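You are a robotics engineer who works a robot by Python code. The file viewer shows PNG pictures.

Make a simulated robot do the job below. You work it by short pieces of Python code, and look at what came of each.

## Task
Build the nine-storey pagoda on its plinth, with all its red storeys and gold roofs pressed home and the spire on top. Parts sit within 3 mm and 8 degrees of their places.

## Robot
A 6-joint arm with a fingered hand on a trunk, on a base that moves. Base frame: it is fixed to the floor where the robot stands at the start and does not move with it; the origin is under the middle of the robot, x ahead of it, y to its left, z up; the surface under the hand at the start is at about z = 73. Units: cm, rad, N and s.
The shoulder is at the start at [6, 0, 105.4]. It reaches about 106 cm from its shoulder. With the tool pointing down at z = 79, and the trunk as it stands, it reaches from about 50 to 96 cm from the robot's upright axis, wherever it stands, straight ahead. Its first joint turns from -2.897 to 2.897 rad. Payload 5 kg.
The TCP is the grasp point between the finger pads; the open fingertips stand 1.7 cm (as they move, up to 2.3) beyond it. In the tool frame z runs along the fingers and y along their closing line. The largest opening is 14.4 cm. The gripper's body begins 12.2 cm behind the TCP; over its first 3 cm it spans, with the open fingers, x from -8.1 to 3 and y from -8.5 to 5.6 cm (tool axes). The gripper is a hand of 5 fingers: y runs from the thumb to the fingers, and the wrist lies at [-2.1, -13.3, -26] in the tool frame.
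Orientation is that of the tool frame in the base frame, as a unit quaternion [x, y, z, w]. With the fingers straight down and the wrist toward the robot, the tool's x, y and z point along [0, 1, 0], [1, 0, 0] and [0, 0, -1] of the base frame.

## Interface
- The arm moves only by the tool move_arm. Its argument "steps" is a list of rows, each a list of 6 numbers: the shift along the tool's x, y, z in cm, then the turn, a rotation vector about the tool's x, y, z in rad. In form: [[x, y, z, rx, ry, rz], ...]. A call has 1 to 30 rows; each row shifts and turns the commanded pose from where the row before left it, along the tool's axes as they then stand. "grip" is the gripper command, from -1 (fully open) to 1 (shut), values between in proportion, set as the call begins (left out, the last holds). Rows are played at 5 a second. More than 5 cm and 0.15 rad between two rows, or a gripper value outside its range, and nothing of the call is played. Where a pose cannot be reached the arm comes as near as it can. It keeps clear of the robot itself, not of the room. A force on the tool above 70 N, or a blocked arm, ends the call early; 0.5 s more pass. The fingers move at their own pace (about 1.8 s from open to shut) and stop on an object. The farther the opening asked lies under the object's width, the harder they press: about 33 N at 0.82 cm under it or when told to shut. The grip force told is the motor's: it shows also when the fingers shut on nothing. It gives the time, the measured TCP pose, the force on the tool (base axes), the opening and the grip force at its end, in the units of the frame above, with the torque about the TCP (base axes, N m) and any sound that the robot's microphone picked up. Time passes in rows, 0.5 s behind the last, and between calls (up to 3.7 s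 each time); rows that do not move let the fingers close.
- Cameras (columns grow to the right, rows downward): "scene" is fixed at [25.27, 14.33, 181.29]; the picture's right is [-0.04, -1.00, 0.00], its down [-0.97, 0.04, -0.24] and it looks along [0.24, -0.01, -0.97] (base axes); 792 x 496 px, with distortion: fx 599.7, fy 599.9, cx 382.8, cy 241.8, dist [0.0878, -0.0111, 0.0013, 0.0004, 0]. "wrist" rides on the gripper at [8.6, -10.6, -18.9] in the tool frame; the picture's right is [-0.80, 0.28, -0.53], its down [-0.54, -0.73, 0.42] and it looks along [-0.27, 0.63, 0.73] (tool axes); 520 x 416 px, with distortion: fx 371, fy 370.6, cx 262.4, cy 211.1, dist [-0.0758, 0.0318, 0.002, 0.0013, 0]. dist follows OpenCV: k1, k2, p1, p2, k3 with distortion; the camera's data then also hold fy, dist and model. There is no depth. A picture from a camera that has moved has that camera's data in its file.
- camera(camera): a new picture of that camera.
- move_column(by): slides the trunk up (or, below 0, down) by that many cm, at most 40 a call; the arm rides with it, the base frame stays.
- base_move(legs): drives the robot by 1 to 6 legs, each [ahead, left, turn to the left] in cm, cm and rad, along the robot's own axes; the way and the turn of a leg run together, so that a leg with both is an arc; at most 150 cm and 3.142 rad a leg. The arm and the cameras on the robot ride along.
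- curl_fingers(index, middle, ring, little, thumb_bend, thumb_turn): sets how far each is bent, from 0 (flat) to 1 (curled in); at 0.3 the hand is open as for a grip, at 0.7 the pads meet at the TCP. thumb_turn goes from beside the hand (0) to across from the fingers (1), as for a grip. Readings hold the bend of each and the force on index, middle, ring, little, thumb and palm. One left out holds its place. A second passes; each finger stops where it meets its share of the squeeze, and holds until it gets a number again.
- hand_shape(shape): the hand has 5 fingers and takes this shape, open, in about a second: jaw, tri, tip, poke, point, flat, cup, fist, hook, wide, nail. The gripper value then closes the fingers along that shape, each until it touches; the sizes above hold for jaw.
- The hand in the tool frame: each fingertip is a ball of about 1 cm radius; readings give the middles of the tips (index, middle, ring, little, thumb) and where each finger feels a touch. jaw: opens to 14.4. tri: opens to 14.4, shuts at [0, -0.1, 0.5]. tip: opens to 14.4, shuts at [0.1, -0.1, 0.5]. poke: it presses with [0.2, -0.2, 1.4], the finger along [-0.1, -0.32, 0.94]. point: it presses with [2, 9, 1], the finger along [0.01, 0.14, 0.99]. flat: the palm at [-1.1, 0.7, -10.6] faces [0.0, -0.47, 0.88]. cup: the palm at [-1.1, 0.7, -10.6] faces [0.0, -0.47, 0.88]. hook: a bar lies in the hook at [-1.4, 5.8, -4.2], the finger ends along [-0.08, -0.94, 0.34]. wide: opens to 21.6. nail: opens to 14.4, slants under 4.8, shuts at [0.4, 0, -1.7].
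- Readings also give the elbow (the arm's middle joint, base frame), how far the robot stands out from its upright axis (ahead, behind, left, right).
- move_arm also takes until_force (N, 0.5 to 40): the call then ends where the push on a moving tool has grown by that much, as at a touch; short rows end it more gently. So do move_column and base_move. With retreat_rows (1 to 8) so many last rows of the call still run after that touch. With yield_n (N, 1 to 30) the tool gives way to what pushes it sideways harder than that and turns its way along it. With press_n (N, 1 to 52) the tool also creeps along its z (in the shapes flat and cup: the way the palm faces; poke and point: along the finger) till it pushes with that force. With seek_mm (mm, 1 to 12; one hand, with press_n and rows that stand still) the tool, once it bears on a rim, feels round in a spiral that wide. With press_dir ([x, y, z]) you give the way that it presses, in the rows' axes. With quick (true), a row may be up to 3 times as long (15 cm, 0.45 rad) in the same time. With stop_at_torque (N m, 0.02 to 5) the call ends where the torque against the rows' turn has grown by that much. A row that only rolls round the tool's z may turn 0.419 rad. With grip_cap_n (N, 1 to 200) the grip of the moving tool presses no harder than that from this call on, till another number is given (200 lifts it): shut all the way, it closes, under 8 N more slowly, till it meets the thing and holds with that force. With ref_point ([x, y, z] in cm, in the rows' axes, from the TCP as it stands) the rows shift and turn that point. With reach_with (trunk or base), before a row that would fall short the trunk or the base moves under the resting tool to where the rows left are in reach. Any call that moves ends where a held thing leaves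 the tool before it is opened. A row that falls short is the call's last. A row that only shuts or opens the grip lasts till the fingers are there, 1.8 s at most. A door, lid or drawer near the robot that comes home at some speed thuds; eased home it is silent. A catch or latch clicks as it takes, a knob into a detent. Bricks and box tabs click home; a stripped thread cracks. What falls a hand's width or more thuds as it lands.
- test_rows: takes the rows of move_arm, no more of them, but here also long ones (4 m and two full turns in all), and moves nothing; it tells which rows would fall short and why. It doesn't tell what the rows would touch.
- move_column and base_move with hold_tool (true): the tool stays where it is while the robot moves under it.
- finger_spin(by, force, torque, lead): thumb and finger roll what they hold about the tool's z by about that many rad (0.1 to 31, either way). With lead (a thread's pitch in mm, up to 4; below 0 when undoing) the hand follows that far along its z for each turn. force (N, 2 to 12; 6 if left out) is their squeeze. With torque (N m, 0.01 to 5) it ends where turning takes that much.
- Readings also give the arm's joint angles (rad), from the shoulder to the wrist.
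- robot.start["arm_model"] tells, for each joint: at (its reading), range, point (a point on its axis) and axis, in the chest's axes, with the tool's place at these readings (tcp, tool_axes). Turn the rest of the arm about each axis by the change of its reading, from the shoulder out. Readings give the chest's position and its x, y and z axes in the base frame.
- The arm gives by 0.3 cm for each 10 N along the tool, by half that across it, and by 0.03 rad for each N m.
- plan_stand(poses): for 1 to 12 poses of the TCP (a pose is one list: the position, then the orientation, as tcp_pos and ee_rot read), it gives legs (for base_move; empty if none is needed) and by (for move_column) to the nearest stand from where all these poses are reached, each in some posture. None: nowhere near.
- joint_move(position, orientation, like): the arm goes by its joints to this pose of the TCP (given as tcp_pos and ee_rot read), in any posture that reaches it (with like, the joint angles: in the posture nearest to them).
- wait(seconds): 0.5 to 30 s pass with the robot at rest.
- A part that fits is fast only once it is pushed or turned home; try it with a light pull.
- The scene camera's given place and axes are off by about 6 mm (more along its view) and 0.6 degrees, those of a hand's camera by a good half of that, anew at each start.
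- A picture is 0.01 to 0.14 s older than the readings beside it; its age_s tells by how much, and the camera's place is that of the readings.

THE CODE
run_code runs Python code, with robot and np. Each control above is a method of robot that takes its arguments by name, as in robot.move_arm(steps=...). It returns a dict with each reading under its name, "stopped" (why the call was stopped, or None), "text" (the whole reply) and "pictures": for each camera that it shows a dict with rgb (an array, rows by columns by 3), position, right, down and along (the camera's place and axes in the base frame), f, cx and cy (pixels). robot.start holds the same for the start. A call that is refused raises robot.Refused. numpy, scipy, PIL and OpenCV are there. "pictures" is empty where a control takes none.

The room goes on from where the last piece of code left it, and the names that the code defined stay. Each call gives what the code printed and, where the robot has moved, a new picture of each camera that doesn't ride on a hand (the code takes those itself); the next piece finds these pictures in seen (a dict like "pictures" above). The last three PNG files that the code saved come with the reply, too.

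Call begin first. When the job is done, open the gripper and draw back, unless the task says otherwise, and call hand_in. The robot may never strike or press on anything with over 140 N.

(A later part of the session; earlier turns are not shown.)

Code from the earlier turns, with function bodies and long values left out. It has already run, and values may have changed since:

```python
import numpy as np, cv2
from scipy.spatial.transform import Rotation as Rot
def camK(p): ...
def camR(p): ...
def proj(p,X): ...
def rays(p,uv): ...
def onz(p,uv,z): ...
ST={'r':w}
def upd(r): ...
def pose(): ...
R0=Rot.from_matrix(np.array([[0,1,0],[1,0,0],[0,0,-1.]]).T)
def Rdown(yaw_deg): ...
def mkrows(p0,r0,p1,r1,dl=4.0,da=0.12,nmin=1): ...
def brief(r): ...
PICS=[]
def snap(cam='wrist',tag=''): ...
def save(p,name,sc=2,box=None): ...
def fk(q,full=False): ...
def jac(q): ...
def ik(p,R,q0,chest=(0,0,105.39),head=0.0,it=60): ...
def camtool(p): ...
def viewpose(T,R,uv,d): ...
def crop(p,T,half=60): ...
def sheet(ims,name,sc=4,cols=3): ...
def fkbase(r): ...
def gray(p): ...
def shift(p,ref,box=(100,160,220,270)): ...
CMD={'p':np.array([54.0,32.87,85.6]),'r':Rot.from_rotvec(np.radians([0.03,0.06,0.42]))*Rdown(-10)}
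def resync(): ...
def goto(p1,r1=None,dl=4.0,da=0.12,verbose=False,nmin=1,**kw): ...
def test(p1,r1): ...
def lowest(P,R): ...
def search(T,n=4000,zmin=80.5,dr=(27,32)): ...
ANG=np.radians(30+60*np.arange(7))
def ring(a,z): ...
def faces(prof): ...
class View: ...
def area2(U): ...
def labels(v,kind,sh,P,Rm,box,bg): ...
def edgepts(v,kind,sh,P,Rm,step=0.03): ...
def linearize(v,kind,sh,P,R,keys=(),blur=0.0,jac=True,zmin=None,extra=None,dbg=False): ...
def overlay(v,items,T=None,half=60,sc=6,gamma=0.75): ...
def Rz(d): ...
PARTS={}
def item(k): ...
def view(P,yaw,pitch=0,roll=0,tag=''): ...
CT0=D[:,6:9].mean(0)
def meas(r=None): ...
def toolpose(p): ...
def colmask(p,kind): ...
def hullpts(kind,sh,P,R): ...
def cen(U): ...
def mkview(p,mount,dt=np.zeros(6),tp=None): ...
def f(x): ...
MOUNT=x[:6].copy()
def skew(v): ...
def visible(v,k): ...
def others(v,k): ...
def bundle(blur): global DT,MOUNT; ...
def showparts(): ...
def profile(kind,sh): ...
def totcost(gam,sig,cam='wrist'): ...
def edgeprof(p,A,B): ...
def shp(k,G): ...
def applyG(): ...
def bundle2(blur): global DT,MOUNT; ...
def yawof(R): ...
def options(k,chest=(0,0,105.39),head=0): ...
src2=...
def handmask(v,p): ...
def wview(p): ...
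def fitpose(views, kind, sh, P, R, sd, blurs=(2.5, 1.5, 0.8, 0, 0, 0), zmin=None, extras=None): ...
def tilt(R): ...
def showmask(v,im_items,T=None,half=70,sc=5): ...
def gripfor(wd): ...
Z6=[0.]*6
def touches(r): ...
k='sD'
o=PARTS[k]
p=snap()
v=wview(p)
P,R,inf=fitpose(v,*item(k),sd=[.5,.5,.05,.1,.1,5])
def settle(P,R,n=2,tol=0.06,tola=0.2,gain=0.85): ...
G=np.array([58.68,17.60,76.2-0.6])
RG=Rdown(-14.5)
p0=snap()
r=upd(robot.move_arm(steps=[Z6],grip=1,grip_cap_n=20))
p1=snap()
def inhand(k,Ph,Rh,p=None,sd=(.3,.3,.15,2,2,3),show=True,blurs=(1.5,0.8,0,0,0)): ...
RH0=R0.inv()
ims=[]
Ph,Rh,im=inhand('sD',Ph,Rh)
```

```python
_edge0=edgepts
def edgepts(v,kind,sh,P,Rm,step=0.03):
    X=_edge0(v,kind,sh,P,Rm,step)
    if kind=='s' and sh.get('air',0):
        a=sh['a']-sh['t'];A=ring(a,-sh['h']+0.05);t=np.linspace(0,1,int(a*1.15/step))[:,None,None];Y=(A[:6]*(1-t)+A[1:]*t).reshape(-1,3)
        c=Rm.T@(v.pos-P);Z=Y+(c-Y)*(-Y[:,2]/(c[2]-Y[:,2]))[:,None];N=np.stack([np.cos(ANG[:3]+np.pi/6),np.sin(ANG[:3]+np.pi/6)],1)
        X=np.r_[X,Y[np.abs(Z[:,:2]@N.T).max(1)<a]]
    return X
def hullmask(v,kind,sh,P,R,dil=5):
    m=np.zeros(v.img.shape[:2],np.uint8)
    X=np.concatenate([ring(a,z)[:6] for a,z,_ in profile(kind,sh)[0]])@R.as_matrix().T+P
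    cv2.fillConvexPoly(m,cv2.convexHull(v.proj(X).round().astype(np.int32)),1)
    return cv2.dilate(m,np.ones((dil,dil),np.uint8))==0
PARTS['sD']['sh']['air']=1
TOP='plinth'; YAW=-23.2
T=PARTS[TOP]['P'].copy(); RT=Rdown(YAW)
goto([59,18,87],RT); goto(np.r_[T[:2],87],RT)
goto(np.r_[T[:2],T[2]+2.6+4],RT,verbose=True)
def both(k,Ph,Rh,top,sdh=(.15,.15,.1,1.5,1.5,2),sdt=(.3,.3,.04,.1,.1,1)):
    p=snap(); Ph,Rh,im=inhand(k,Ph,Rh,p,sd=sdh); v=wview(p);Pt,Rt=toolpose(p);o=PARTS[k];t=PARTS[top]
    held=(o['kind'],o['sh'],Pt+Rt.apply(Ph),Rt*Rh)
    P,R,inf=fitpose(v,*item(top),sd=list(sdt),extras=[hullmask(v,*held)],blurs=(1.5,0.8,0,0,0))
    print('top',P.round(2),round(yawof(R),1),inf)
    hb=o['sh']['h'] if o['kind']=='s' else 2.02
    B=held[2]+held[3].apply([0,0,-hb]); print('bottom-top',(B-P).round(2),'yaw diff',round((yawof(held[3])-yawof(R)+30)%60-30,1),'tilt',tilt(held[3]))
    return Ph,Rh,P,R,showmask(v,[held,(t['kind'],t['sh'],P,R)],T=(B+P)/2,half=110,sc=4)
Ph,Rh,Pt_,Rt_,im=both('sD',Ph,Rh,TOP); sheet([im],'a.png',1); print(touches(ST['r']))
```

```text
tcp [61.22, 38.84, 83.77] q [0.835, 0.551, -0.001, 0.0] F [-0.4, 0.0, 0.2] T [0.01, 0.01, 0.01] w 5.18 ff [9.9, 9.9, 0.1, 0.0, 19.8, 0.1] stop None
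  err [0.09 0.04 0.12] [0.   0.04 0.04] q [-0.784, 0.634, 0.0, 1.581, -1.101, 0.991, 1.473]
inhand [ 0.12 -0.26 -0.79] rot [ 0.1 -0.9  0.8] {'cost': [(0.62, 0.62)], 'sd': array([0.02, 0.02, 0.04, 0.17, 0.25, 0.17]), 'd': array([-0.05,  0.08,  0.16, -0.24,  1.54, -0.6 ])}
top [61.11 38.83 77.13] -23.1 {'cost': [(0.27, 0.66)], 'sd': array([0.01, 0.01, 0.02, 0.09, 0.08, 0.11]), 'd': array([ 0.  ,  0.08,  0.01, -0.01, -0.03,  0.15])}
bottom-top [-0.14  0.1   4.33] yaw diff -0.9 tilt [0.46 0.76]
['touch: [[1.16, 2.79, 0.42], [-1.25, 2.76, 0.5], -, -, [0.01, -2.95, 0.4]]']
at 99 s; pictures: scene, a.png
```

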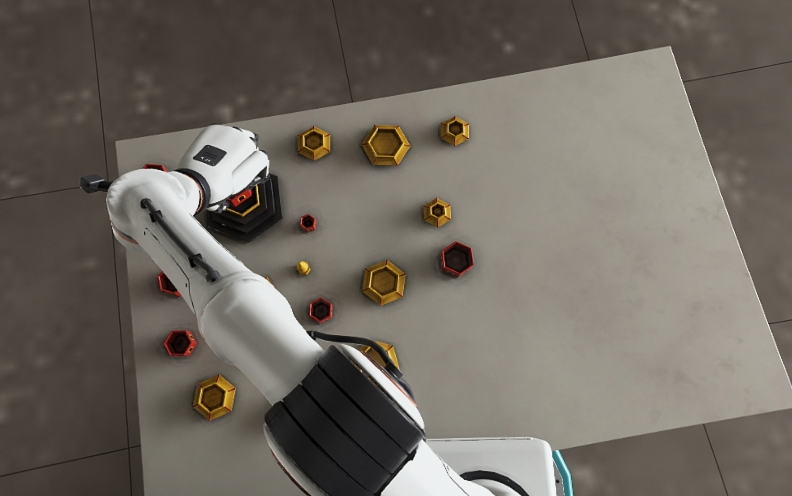

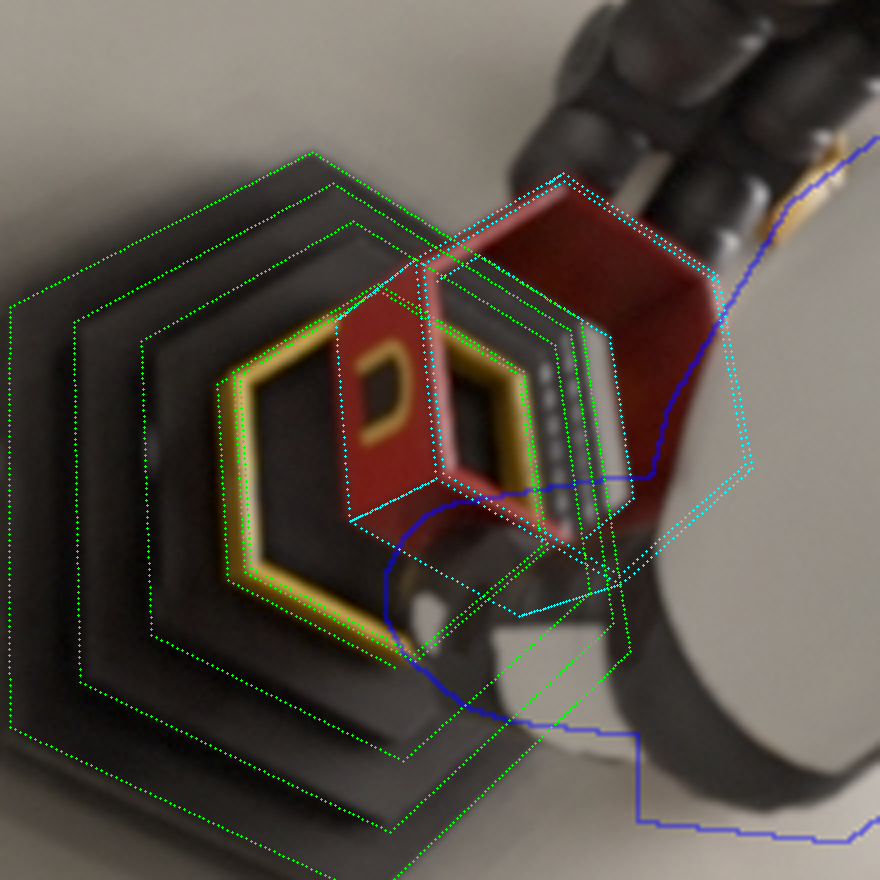

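```python
print(ST['r']['touch'] if 'touch' in ST['r'] else ST['r'].keys())
HOLD=dict(k='sD',ys=[-0.07,-0.1,-0.09],z0=-0.56,Ph=np.array([0.03,-0.09,-0.58]),Rh=RH0)
def touch_y(r):
    t=r.get('touch')
    if not t: return None
    ok=lambda q: q is not None and not isinstance(q,str) and len(q)==3
    f=[q[1] for q in t[:2] if ok(q)]
    if not f or not ok(t[4]): return None
    return (np.mean(f)+t[4][1])/2
def inhand(p=None,sd=(.15,.15,.1,1.5,1.5,2),blurs=(1.5,0.8,0,0,0),sy=0.04,sz=0.08):
    p=p or snap(); v=wview(p); Pt,Rt=toolpose(p); o=PARTS[HOLD['k']]
    P,R,inf=fitpose(v,o['kind'],o['sh'],Pt+Rt.apply(HOLD['Ph']),Rt*HOLD['Rh'],sd=list(sd),blurs=blurs)
    im=showmask(v,[(o['kind'],o['sh'],P,R)],half=80,sc=4)
    Ph,Rh=Rt.inv().apply(P-Pt),Rt.inv()*R
    ty=touch_y(p['r'])
    if ty is not None: HOLD['ys'].append(ty)
    d=Ph-(CT0+MOUNT[:3]);d/=np.linalg.norm(d); y0=np.mean(HOLD['ys'][-4:])
    lam=(d[1]*(y0-Ph[1])/sy**2+d[2]*(HOLD['z0']-Ph[2])/sz**2)/(d[1]**2/sy**2+d[2]**2/sz**2+1/0.25**2)
    HOLD['Ph'],HOLD['Rh']=Ph+lam*d,Rh; HOLD['raw']=(o['kind'],o['sh'],P,R)
    print('inhand',HOLD['Ph'].round(2),'lam %.2f y0 %.2f'%(lam,y0),'rot',np.degrees((Rh*RH0.inv()).as_rotvec()).round(1),inf['cost'])
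    return im
def hbot(k): o=PARTS[k]; return o['sh']['h'] if o['kind']=='s' else 2.02
def both(top,sdt=(.3,.3,.04,.1,.1,1),fit_hand=True,zmin=None):
    p=snap(); k=HOLD['k']
    if fit_hand: inhand(p)
    v=wview(p);Pt,Rt=toolpose(p);o=PARTS[k];t=PARTS[top]
    held=(o['kind'],o['sh'],Pt+Rt.apply(HOLD['Ph']),Rt*HOLD['Rh'])
    P,R,inf=fitpose(v,*item(top),sd=list(sdt),extras=[hullmask(v,*held)],blurs=(1.5,0.8,0,0,0),zmin=zmin)
    print('top',P.round(2),round(yawof(R),1),inf['cost'],inf['sd'][:2])
    B=held[2]+held[3].apply([0,0,-hbot(k)]); dy=(yawof(held[3])-yawof(R)+30)%60-30
    print('bottom-top',(B-P).round(2),'yaw diff',round(dy,1),'tilt',tilt(held[3]))
    return B-P,dy,showmask(v,[held,(t['kind'],t['sh'],P,R)],T=(B+P)/2,half=90,sc=4),P,R
e,dy,im1,_,_=both(TOP)
goto(CMD['p']-e+[0,0,0.8],Rz(-dy*0.6)*CMD['r'],dl=1.5)
e,dy,im2,_,_=both(TOP)
sheet([im1,im2],'a.png',1)
```

```text
[[1.16, 2.79, 0.42], [-1.25, 2.76, 0.5], None, None, [0.01, -2.95, 0.4]]
inhand [-0.01 -0.06 -0.63] lam 0.13 y0 -0.09 rot [0.9 0.1 0.2] [(0.75, 0.62)]
top [61.11 38.82 77.13] -23.1 [(0.25, 0.66)] [0.01 0.01]
bottom-top [-0.04 -0.02  4.18] yaw diff -0.3 tilt [ 0.83 -0.43]
inhand [ 0.01 -0.08 -0.63] lam 0.11 y0 -0.10 rot [1.4 1.5 0.7] [(0.45, 0.63)]
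top [61.08 38.69 77.11] -23.4 [(0.3, 0.61)] [0.01 0.01]
bottom-top [0.09 0.1  0.67] yaw diff -0.5 tilt [ 0.8  -1.91]
at 100 s; pictures: scene, a.png
```

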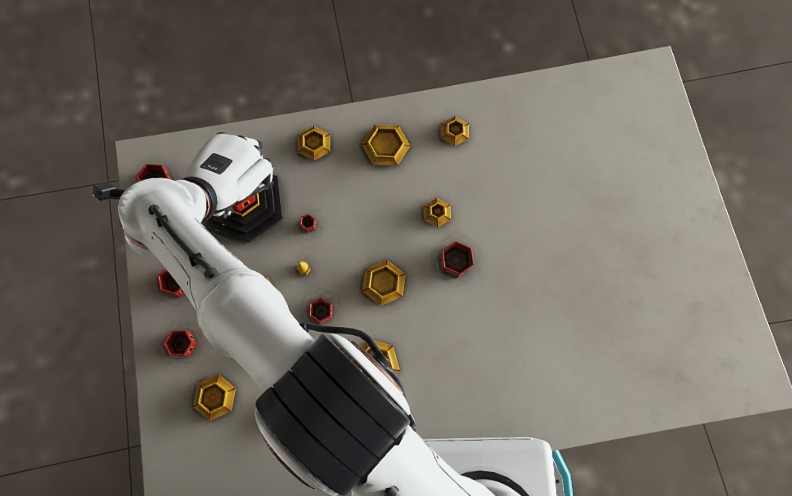

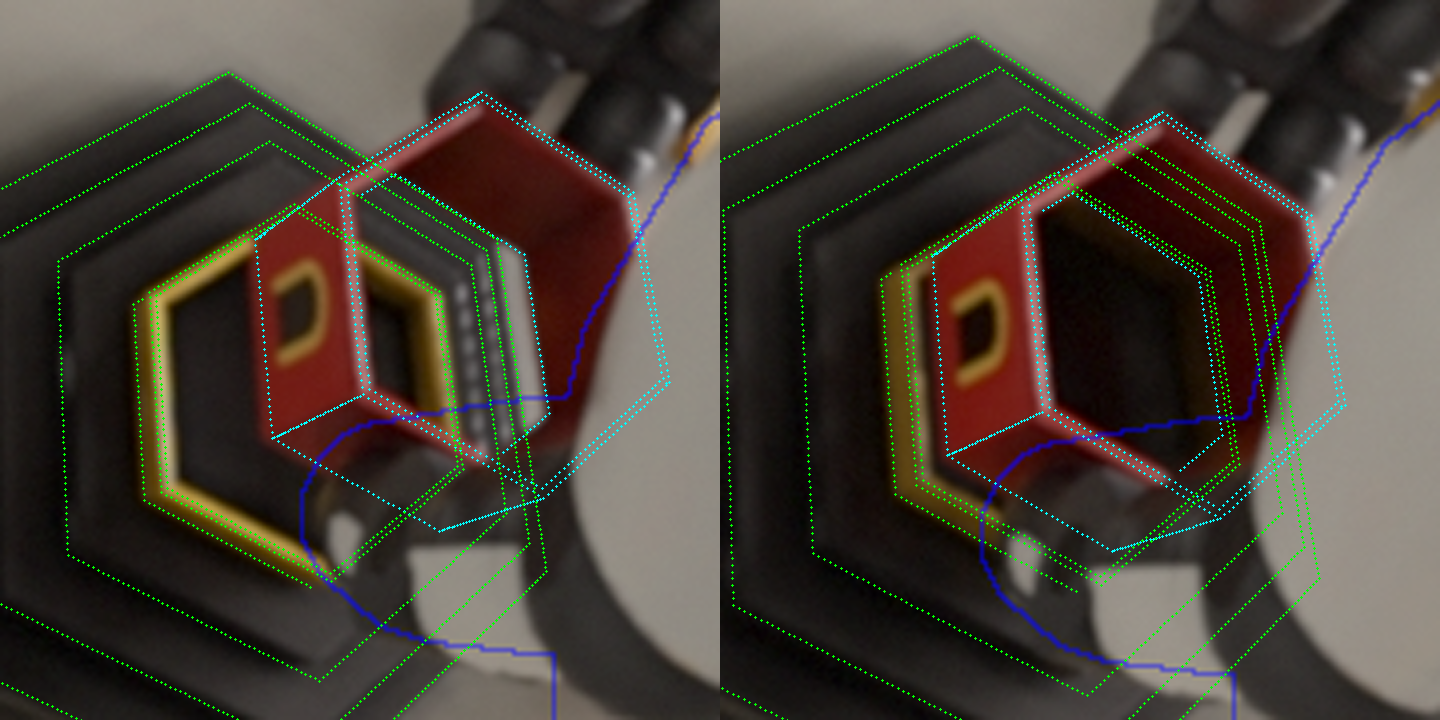

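```python
HOLD['Ph']=np.array([0.03,-0.09,-0.6]);HOLD['Rh']=RH0
goto(CMD['p']+[-0.11,-0.02,-0.3])
e,dy,im1,_,_=both(TOP,fit_hand=False)
def rel(top=None):
    Pt,Rt=meas(); k=HOLD['k']; B=Pt+Rt.apply(HOLD['Ph'])+(Rt*HOLD['Rh']).apply([0,0,-hbot(k)]); return (B-PARTS[top or TOP]['P']).round(2)
r=upd(robot.move_arm(steps=[[0,0,0.1,0,0,0]]*14,until_force=4)); resync(); print(r['text']); print(rel())
e,dy,im2,_,_=both(TOP,fit_hand=False)
sheet([im1,im2,crop(PICS[-1],meas()[0],90).repeat(4,0).repeat(4,1)],'a.png',0.9)
```

```text
top [61.07 38.75 77.16] -23.4 [(0.38, 0.61)] [0.01 0.01]
bottom-top [-0.    0.02  0.32] yaw diff 0.2 tilt [0.01 0.07]
clock: 103.0
tcp_pos: [61.15, 38.65, 79.47]
ee_rot: [0.835, 0.551, -0.001, -0.001]
force: [0.1, -1.1, 0.7]
torque: [0.04, 0.01, 0.0]
width: 5.2
finger_force: 19.9
shape: tri
bend: [0.56, 0.56, 1.0, 1.0, 0.55, 1.0]
finger forces: [10.3, 10.4, 0.0, 0.0, 20.0, 0.0]
fingertips: [[1.16, 3.46, 0.57], [-1.25, 3.43, 0.55], [-3.66, -0.58, -9.31], [-5.35, -0.77, -10.07], [-0.03, -3.82, 0.36]]
touch: [[1.21, 2.8, 0.5], [-1.29, 2.79, 0.54], -, -, [0.03, -3.01, 0.43]]
joint angles: [-0.782, 0.702, 0.0, 1.588, -1.136, 0.932, 1.567]
elbow: [24.31, 18.06, 129.62]
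joints allow a turn about the tool's z of: [1.396, -0.698]
trunk travel left (down, up): [-46.3, 12.7]
robot x, y, heading: [0.16, -0.03, -0.001]
stands out: [69.2, 31.9, 53.5, 31.9]
chest position: [0.1, 0.12, 105.4]
chest axes: [[1.0, 0.0, -0.001], [0.0, 1.0, -0.0016], [0.001, 0.0016, 1.0]]
stopped in row 8: the force on the tool changed by as much as was asked; the commanded pose now lies on the row's line, as far along as the tool got
[ 0.02 -0.05 -0.12]
top [61.07 38.71 77.17] -23.4 [(0.36, 0.59)] [0.01 0.01]
bottom-top [ 0.04 -0.   -0.16] yaw diff 0.2 tilt [ 0.07 -0.06]
at 103 s; pictures: scene, a.png
```

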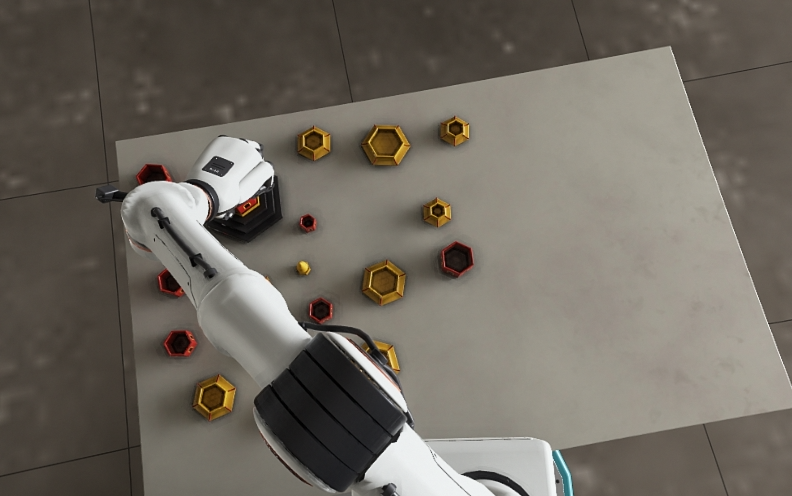

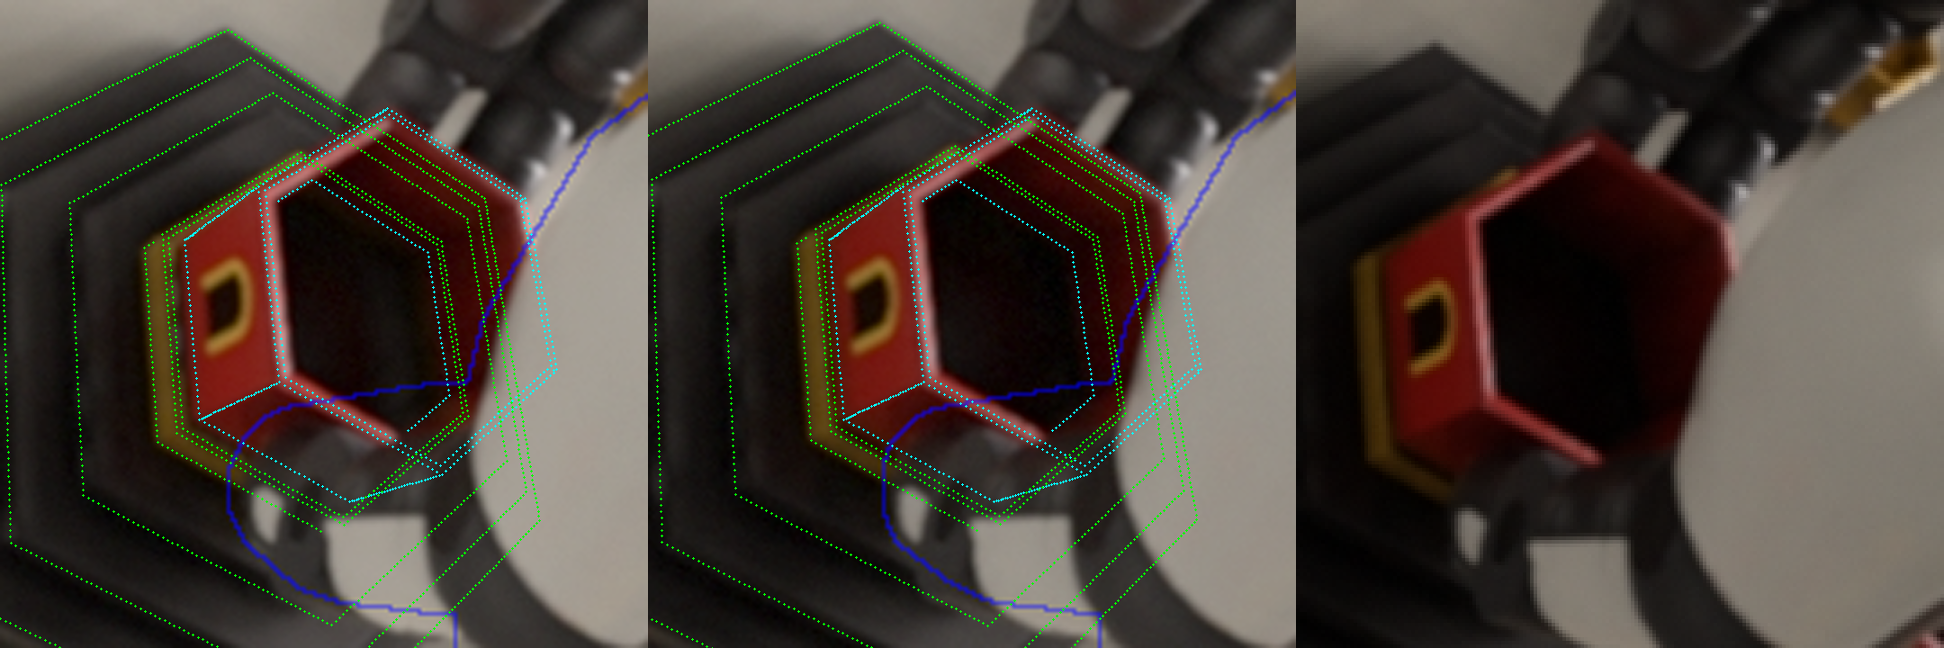

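```python
def extra_lines(r):
    return [l for l in r['text'].split('\n') if l.split(':')[0] not in ('clock','tcp_pos','ee_rot','force','mean force','torque','width','finger_force','shape','bend','finger forces','fingertips','touch','joint angles','elbow',"joints allow a turn about the tool's z of",'trunk travel left (down, up)','robot x, y, heading','stands out','chest position','chest axes')]
def stepdown(dz,**kw):
    r=upd(robot.move_arm(steps=[[0,0,dz,0,0,0],Z6,Z6,Z6],**kw)); CMD['p']=CMD['p']+CMD['r'].apply([0,0,dz])
    F=np.array(r.get('mean force',r['force']))
    print(rel(),'F',F,'T',r['torque'],'tipz',[r['fingertips'][i][2] for i in(0,1,4)],extra_lines(r)); return r,F
for i in range(12):
    r,F=stepdown(0.1)
    if F[2]>14 or np.hypot(*F[:2])>6: break
```

```text
[-0.02 -0.01 -0.13] F [ 0.37 -2.11  2.81] T [-0.01, 0.0, -0.02] tipz [0.57, 0.55, 0.36] []
[ 0.   -0.03 -0.16] F [ 0.17 -1.71  3.37] T [0.02, 0.05, 0.02] tipz [0.57, 0.55, 0.36] []
[-0.05 -0.   -0.2 ] F [-0.07 -3.3   4.86] T [0.03, 0.1, -0.01] tipz [0.57, 0.55, 0.36] []
[-0.08 -0.   -0.28] F [-0.06 -3.75  6.46] T [0.13, 0.09, -0.01] tipz [0.57, 0.65, 0.36] []
[ 0.04  0.03 -0.24] F [-0.46 -2.97  6.35] T [0.08, 0.13, -0.02] tipz [0.57, 0.65, 0.36] []
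[ 0.11 -0.08 -0.3 ] F [-1.02 -4.3   8.37] T [0.1, 0.15, -0.01] tipz [0.57, 0.65, 0.36] []
[-0.    0.01 -0.92] F [ 0.62 -2.5  -0.33] T [-0.05, -0.06, 0.06] tipz [0.57, 0.52, 0.37] ['heard: snap']
[ 0.03  0.01 -0.92] F [ 1.21 -2.8   1.52] T [-0.1, -0.05, 0.04] tipz [0.57, 0.52, 0.37] []
[ 0.03  0.03 -0.92] F [ 0.81 -2.22  3.55] T [-0.04, -0.02, 0.04] tipz [0.57, 0.52, 0.42] []
[ 0.01  0.01 -0.98] F [ 0.04 -3.96  5.86] T [-0.04, -0.03, 0.01] tipz [0.57, 0.52, 0.42] []
[ 0.01  0.02 -0.98] F [-0.11 -2.73  8.06] T [-0.03, -0.01, 0.02] tipz [0.57, 0.52, 0.42] []
[ 0.06  0.09 -1.04] F [-0.29 -4.63  9.32] T [-0.03, -0.02, 0.0] tipz [0.57, 0.52, 0.42] []
at 114 s; pictures: scene
```

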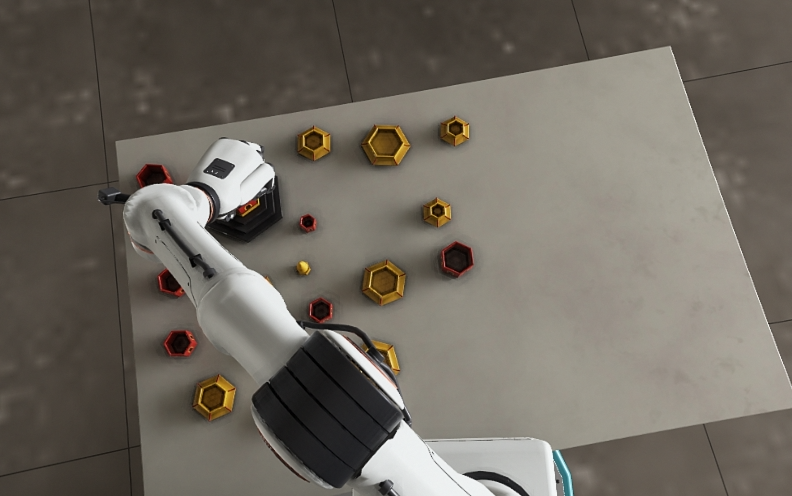

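```python
for i in range(3):
    r,F=stepdown(0.1)
for i in range(12):
    r,F=stepdown(-0.2 if F[2]>5 else -0.1)
    if F[2]<-1.8: break
r,F=stepdown(0.1)
```

```text
[ 0.03  0.07 -1.05] F [-0.46 -4.63  9.62] T [-0.02, -0.01, 0.02] tipz [0.57, 0.52, 0.42] []
[ 0.03  0.08 -1.03] F [-0.8  -3.11 11.44] T [-0.02, 0.04, 0.0] tipz [0.57, 0.52, 0.42] []
[ 0.04  0.1  -1.06] F [-1.23 -4.56 14.62] T [-0.03, 0.04, 0.0] tipz [0.57, 0.52, 0.42] []
[ 0.06  0.03 -1.03] F [-0.9  -3.31 11.85] T [-0.03, 0.05, 0.01] tipz [0.57, 0.52, 0.42] []
[ 0.02  0.03 -1.01] F [-0.74 -4.38  8.23] T [-0.05, -0.12, -0.02] tipz [0.6, 0.49, 0.42] []
[ 0.1   0.02 -0.95] F [-0.21 -3.66  4.44] T [-0.03, -0.09, 0.02] tipz [0.6, 0.49, 0.42] []
[ 0.08 -0.   -0.97] F [ 0.38 -3.37  2.1 ] T [-0.06, -0.12, 0.02] tipz [0.6, 0.67, 0.45] []
[-0.03 -0.01 -0.91] F [ 0.92 -2.96  0.03] T [-0.03, -0.1, -0.01] tipz [0.6, 0.67, 0.45] []
[-0.03 -0.01 -0.91] F [ 1.23 -2.98 -0.13] T [-0.03, -0.1, 0.03] tipz [0.6, 0.67, 0.45] []
[ 0.01  0.01 -0.83] F [ 1.82 -2.39 -2.2 ] T [-0.07, -0.12, 0.05] tipz [0.6, 0.67, 0.45] []
[ 0.    0.01 -0.83] F [ 2.1  -2.59 -1.98] T [-0.06, -0.14, 0.06] tipz [0.6, 0.67, 0.45] []
at 124 s; pictures: scene
```

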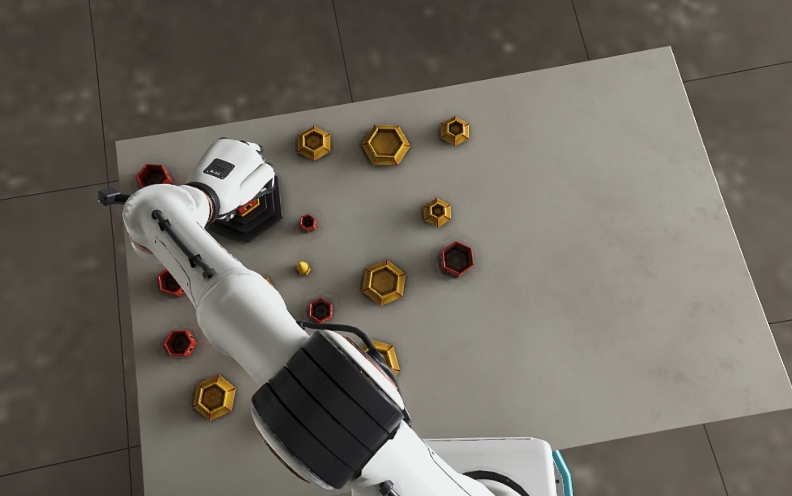

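```python
def meanF():
    r=upd(robot.move_arm(steps=[Z6]*3)); return np.array(r.get('mean force',r['force']))
def relax(fz=1.0,n=4,tol=1.0):
    for i in range(n):
        F=meanF(); e=F-[0,0,fz]
        if np.hypot(*e[:2])<tol and abs(e[2])<1.5: break
        d=np.clip(e*[0.03,0.03,0.045],-0.4,0.4); shiftby(d)
    print('relaxed',F)
def shiftby(d,tail=0,**kw):
    r=upd(robot.move_arm(steps=[[float(x) for x in np.r_[CMD['r'].inv().apply(d),0,0,0]]]+[Z6]*tail,**kw)); CMD['p']=CMD['p']+d; return r
relax()
r=upd(robot.move_arm(steps=[Z6],grip=gripfor(5.76+2.0))); brief(r); print(extra_lines(r))
resync(); print(CMD['p'])
goto(CMD['p']+[0,0,6],dl=1.5)
def survey_top(k,below,sd=(.2,.2,.3,2,2,2),p=None,show=True):
    o=PARTS[k]; p=p or snap(); v=wview(p)
    P,R,inf=fitpose(v,*item(k),sd=list(sd),zmin=-(o['sh']['h']-1.1) if o['kind']=='s' else None)
    print(k,'at',P.round(2),'yaw',round(yawof(R),1),'tilt',tilt(R),inf['cost'],inf['sd'])
    return P,R,showmask(v,[(o['kind'],o['sh'],P,R)],half=90,sc=4)
o=PARTS['sD'];o['sh']['air']=0;o['P']=PARTS['plinth']['P']+[0,0,o['sh']['h']-0.9];o['R']=PARTS['plinth']['R']
P,R,im1=survey_top('sD','plinth')
goto(CMD['p']+Rdown(YAW).apply([-3,-3,0]));P,R,im2=survey_top('sD','plinth')
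sheet([im1,im2],'a.png',1)
```

```text
relaxed [ 0.09 -0.18  0.11]
tcp [61.29, 38.59, 78.76] q [0.835, 0.55, 0.0, 0.0] F [0.3, 1.1, -0.3] T [-0.04, -0.04, 0.0] w 7.73 ff [0.0, 0.1, 0.0, 0.1, 0.1, 0.1] stop None
[]
[61.19430035 38.65244996 78.81432656]
sD at [61.13 38.68 79.36] yaw -23.4 tilt [-0.32  1.54] [(0.39, 0.78)] [0.02 0.02 0.04 0.49 0.57 0.22]
sD at [61.02 38.75 79.74] yaw -23.6 tilt [-1.55  2.46] [(0.44, 1.0)] [0.01 0.01 0.03 0.43 0.42 0.23]
at 131 s; pictures: scene, a.png
```

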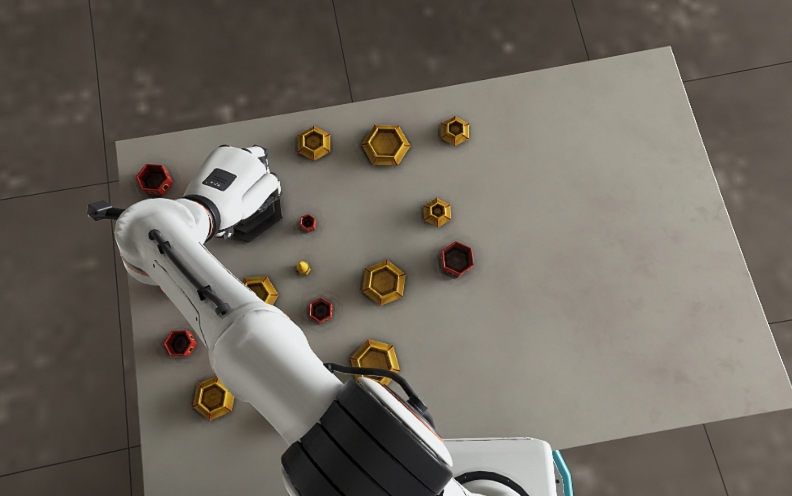

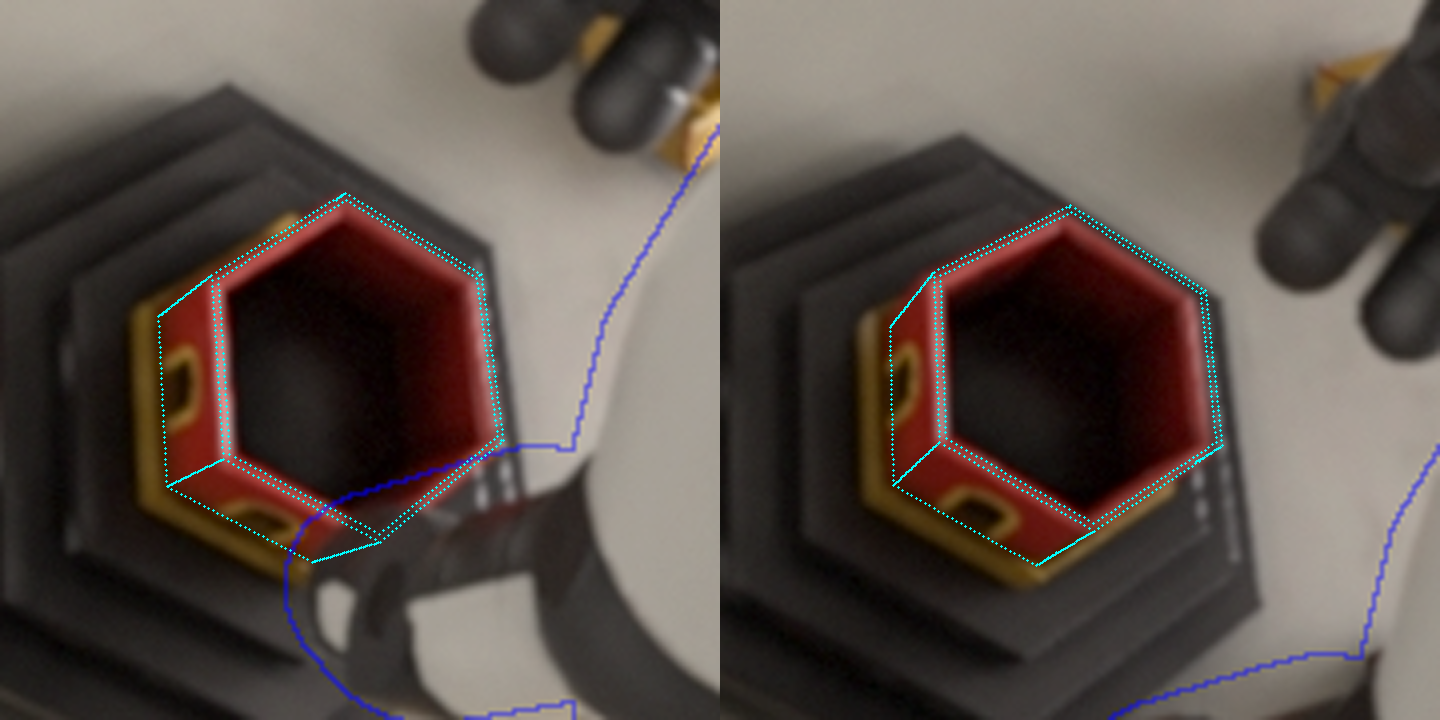

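```python
AXIS=np.array([61.1,38.72]); PARTS['sD']['P'][:2]=AXIS; TOP='sD'
k='rB';o=PARTS[k]; RG=Rdown(-63.7)
goto(np.r_[CMD['p'][:2],88]); goto(np.r_[o['P'][:2],86],RG)
goto(np.r_[o['P'][:2],o['P'][2]+4.5],RG,grip=gripfor(2*o['sh']['a']+0.9),verbose=True)
p=snap();v=wview(p)
P,R,inf=fitpose(v,*item(k),sd=[.3,.3,.03,.1,.1,3]);print(P,yawof(R),inf,p['r']['fingertips'])
im1=showmask(v,[(o['kind'],o['sh'],P,R)],half=90,sc=4)
o['P'][:2]=(o['P'][:2]+P[:2])/2
goto(np.r_[o['P'][:2],o['P'][2]+1.2],RG,dl=1.0); print(settle(np.r_[o['P'][:2],o['P'][2]+1.2],RG,tola=0.7))
for i in range(12):
    r=shiftby(np.array([0,0,-0.12]),tail=2)
    print((meas()[0]-o['P']).round(2),r.get('mean force'),r['finger forces'],r.get('touch'))
    if sum(r['finger forces'])>2.5: break
p=snap();v=wview(p); im2=showmask(v,[item(k)],half=90,sc=4)
sheet([im1,im2],'a.png',1)
```

```text
tcp [71.77, 11.81, 79.53] q [0.974, 0.228, 0.001, 0.001] F [0.2, 0.1, 0.2] T [-0.01, -0.03, 0.01] w 6.74 ff [0.1, 0.0, 0.1, 0.0, 0.1, 0.0] stop None
  err [-0.07 -0.11 -0.05] [-0.04 -0.16  0.05] q [-0.374, 0.77, 0.0, 1.468, -1.114, 1.178, 1.639]
[71.85897966 11.8732692  75.10156784] -3.2879931488702496 {'cost': [(0.34, 0.75)], 'sd': array([0.01, 0.01, 0.02, 0.09, 0.1 , 0.15]), 'd': array([-0.02, -0.02,  0.03, -0.03,  0.01,  0.41])} [[1.26, 4.33, 0.6], [-1.2, 4.44, 0.58], [-3.66, -0.97, -7.82], [-5.25, -1.2, -8.81], [-0.01, -4.64, 0.54]]
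(array([ 0.05, -0.05,  0.  ]), array([-0.05, -0.15,  0.03]))
[ 0.09 -0.06  1.05] [0.13, 0.23, -0.35] [0.1, 0.0, 0.0, 0.0, 0.0, 0.1] None
[ 0.04 -0.05  0.91] [0.41, 0.12, -0.3] [0.1, 0.0, 0.1, 0.1, 0.0, 0.1] None
[-0.03 -0.06  0.8 ] [-0.02, -0.13, 0.1] [0.0, 0.0, 0.1, 0.0, 0.0, 0.1] None
[ 0.12 -0.01  0.72] [-0.26, 0.11, -0.33] [0.0, 0.0, 0.0, 0.1, 0.0, 0.0] None
[ 0.06 -0.06  0.6 ] [-0.26, 0.32, 0.53] [0.0, 0.0, 0.0, 0.0, 0.0, 0.1] None
[ 0.09 -0.1   0.4 ] [-0.6, 0.35, -0.04] [0.0, 0.0, 0.0, 0.1, 0.0, 0.1] None
[ 0.01 -0.13  0.27] [-0.05, -0.14, -0.18] [0.1, 0.1, 0.0, 0.0, 0.1, 0.0] None
[0.05 0.   0.22] [-0.42, 0.24, 0.43] [0.0, 0.0, 0.1, 0.0, 0.0, 0.1] None
[ 0.04 -0.03  0.14] [0.07, -0.32, 0.17] [0.0, 0.0, 0.1, 0.0, 0.1, 0.0] None
[ 0.07 -0.07  0.14] [0.1, 0.55, 1.58] [0.2, 0.6, 0.0, 0.0, 0.8, 0.1] [None, [-1.19, 3.99, 1.44], None, None, [0.03, -4.23, 1.36]]
[ 0.06 -0.04  0.  ] [-0.4, -0.38, 2.55] [0.5, 1.8, 0.0, 0.0, 0.7, 0.0] [[1.16, 4.03, 1.4], [-1.22, 3.97, 1.38], None, None, [-0.02, -4.16, 1.3]]
at 144 s; pictures: scene, a.png
```

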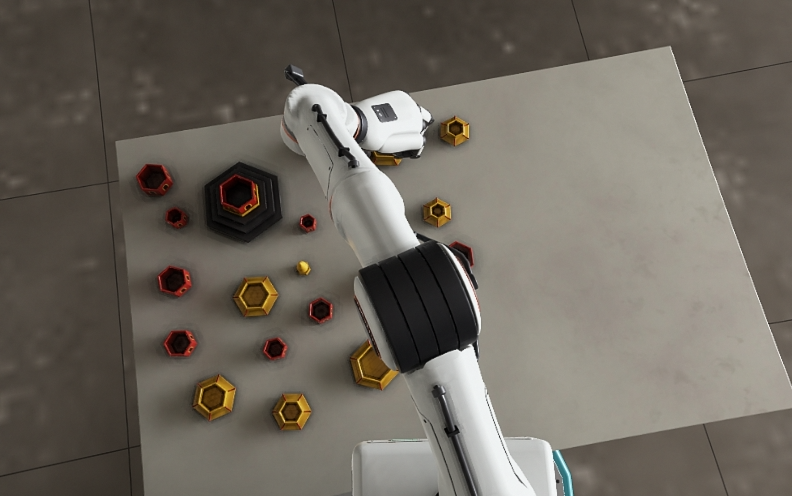

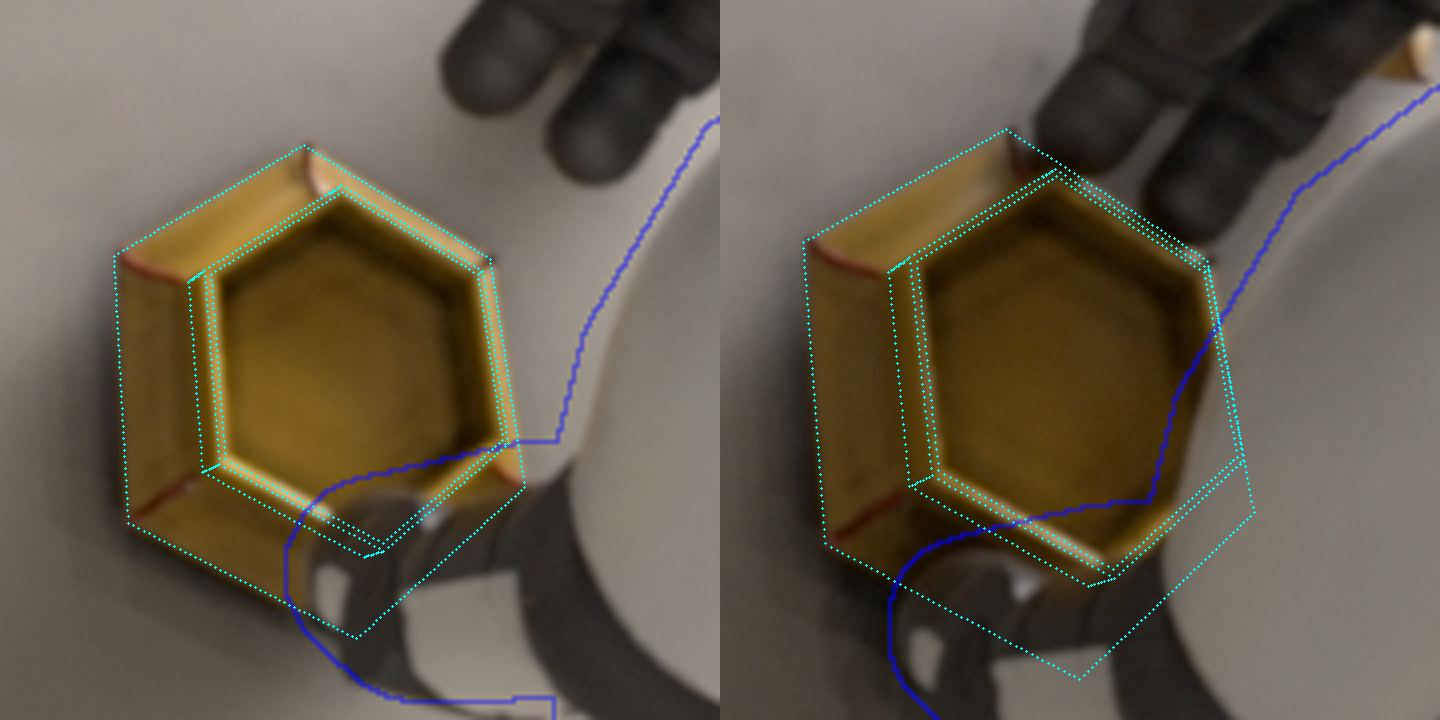

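```python
shiftby(np.array([0,0,0.18]))
r=upd(robot.move_arm(steps=[Z6],grip=1,grip_cap_n=12))
r=upd(robot.move_arm(steps=[Z6]*4))
print((meas()[0]-o['P']).round(2),r.get('mean force'),r['finger forces'],r.get('touch'),r['fingertips'],r['width'])
HOLD=dict(k='rB',ys=[],z0=0.15,Ph=np.array([0,-0.08,0.15]),Rh=RH0)
im1=inhand()
for i in range(3):
    r=shiftby(np.array([0,0,0.3]),tail=2); print((meas()[0]-o['P']).round(2),r.get('mean force'),r['finger forces'],r.get('touch'),r['width'],extra_lines(r))
im2=inhand(sz=0.2)
sheet([im1,im2],'a.png',1)
```

```text
[ 0.05 -0.02  0.15] [0.05, -0.49, 3.73] [8.0, 5.0, 0.0, 0.1, 13.2, 0.1] [[1.56, 3.25, 1.5], [-0.57, 3.53, 1.66], None, None, [-0.07, -3.7, 0.58]] [[1.33, 3.3, 0.57], [-1.23, 3.77, 0.69], [-3.48, -0.97, -8.42], [-5.13, -0.99, -9.33], [-0.2, -4.35, 0.46]] 5.47
inhand [-0.09 -0.1   0.03] lam -0.02 y0 -0.16 rot [-2.1 -2.9 -2.8] [(0.59, 0.61)]
[-0.02 -0.04  0.31] [0.25, 0.02, -0.56] [9.3, 5.0, 0.1, 0.1, 12.8, 0.0] [[1.72, 3.21, 1.6], [-0.83, 3.52, 1.7], None, None, [-0.05, -3.7, 0.67]] 5.35 []
[ 0.16 -0.08  0.62] [0.26, -0.41, -0.62] [9.9, 5.1, 0.0, 0.1, 12.9, 0.0] [[1.67, 3.18, 1.64], [-1.18, 3.48, 1.69], None, None, [-0.04, -3.58, 0.59]] 5.32 []
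[ 0.06 -0.1   0.84] [-0.33, -0.14, -0.61] [9.9, 5.1, 0.0, 0.0, 13.0, 0.0] [[1.79, 3.15, 1.55], [-1.11, 3.47, 1.69], None, None, [-0.07, -3.58, 0.62]] 5.32 []
inhand [-0.2  -0.14  0.06] lam 0.10 y0 -0.15 rot [-4.9 -5.8 -3.2] [(0.52, 0.58)]
at 149 s; pictures: scene, a.png
```

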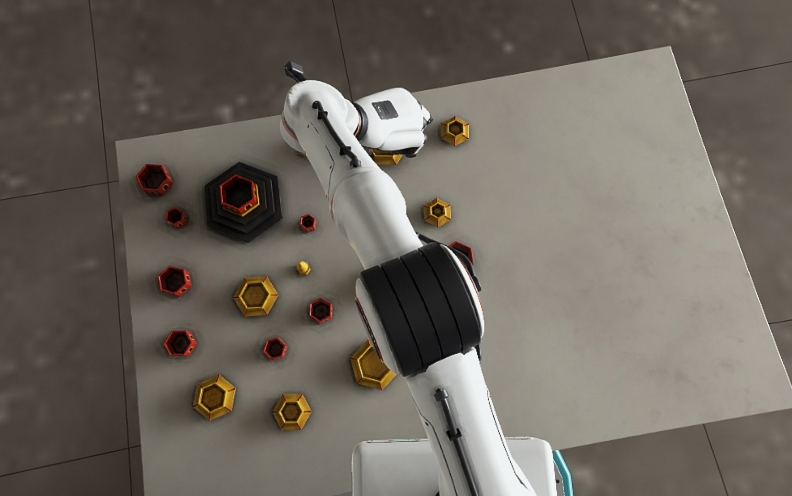

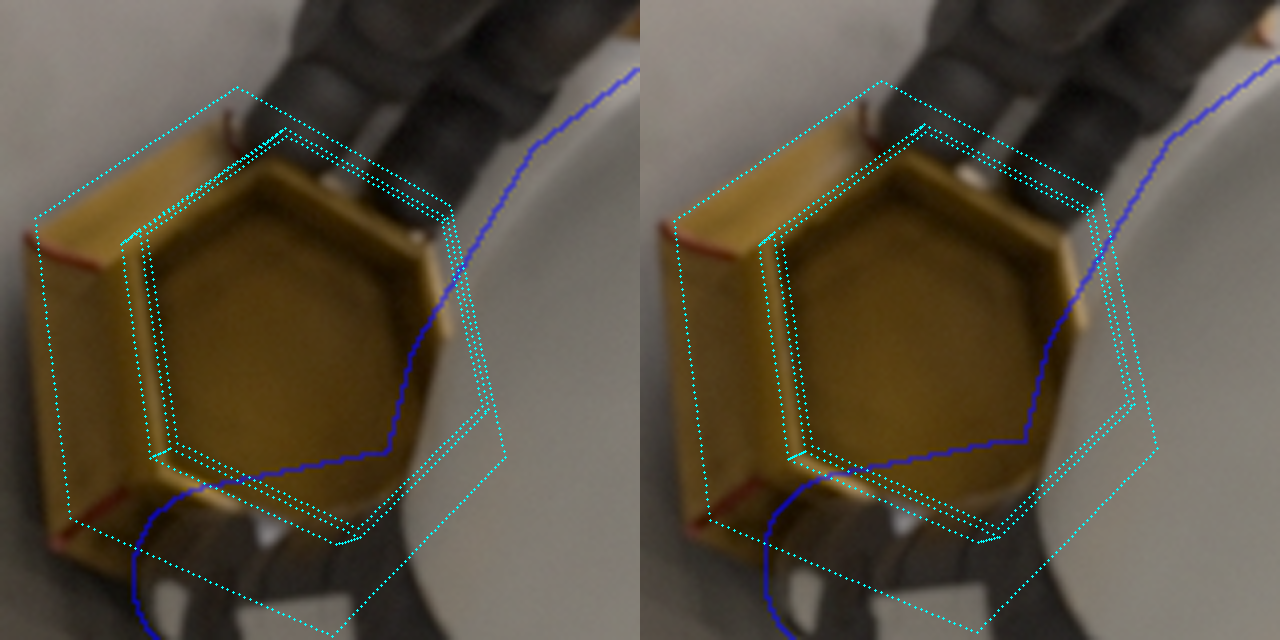

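```python
p=PICS[-1];v=wview(p);Pt,Rt=toolpose(p)
res=[]
for y0,z0,tx in[(-0.5,0.2,0),(-0.4,0.4,8),(-0.2,0.5,12),(-0.6,0.0,-5)]:
    P,R,inf=fitpose(v,'r',o['sh'],Pt+Rt.apply([0,y0,z0]),Rt*Rot.from_euler('xz',[tx,-4],degrees=True)*RH0,sd=[.5,.5,.5,10,10,10],blurs=(3,2,2,1.5,1,0.5,0,0,0))
    print(Rt.inv().apply(P-Pt).round(2),np.degrees((Rt.inv()*R*RH0.inv()).as_rotvec()).round(1),inf['cost'])
    res.append(showmask(v,[('r',o['sh'],P,R)],half=80,sc=4))
sheet(res,'a.png',1,2); print(p['r']['fingertips'],p['r']['bend'])
```

```text
[-0.01 -0.61  0.04] [ 1.9 -0.8 -1.4] [(0.39, 0.58)]
[-0.13 -0.18  0.68] [ 4.4 -2.1 -1.4] [(0.41, 0.59)]
[-0.12 -0.21  0.62] [ 5.  -1.8 -1.3] [(0.41, 0.59)]
[ 0.21 -0.75 -0.68] [-9.2 -8.2 -3.9] [(0.5, 0.56)]
[[1.19, 3.26, 0.71], [-1.17, 3.71, 0.52], [-3.65, -0.66, -9.19], [-5.12, -0.85, -10.01], [-0.07, -4.37, 0.4]] [0.56, 0.55, 1.0, 1.0, 0.54, 1.0]
at 149 s; pictures: a.png
```

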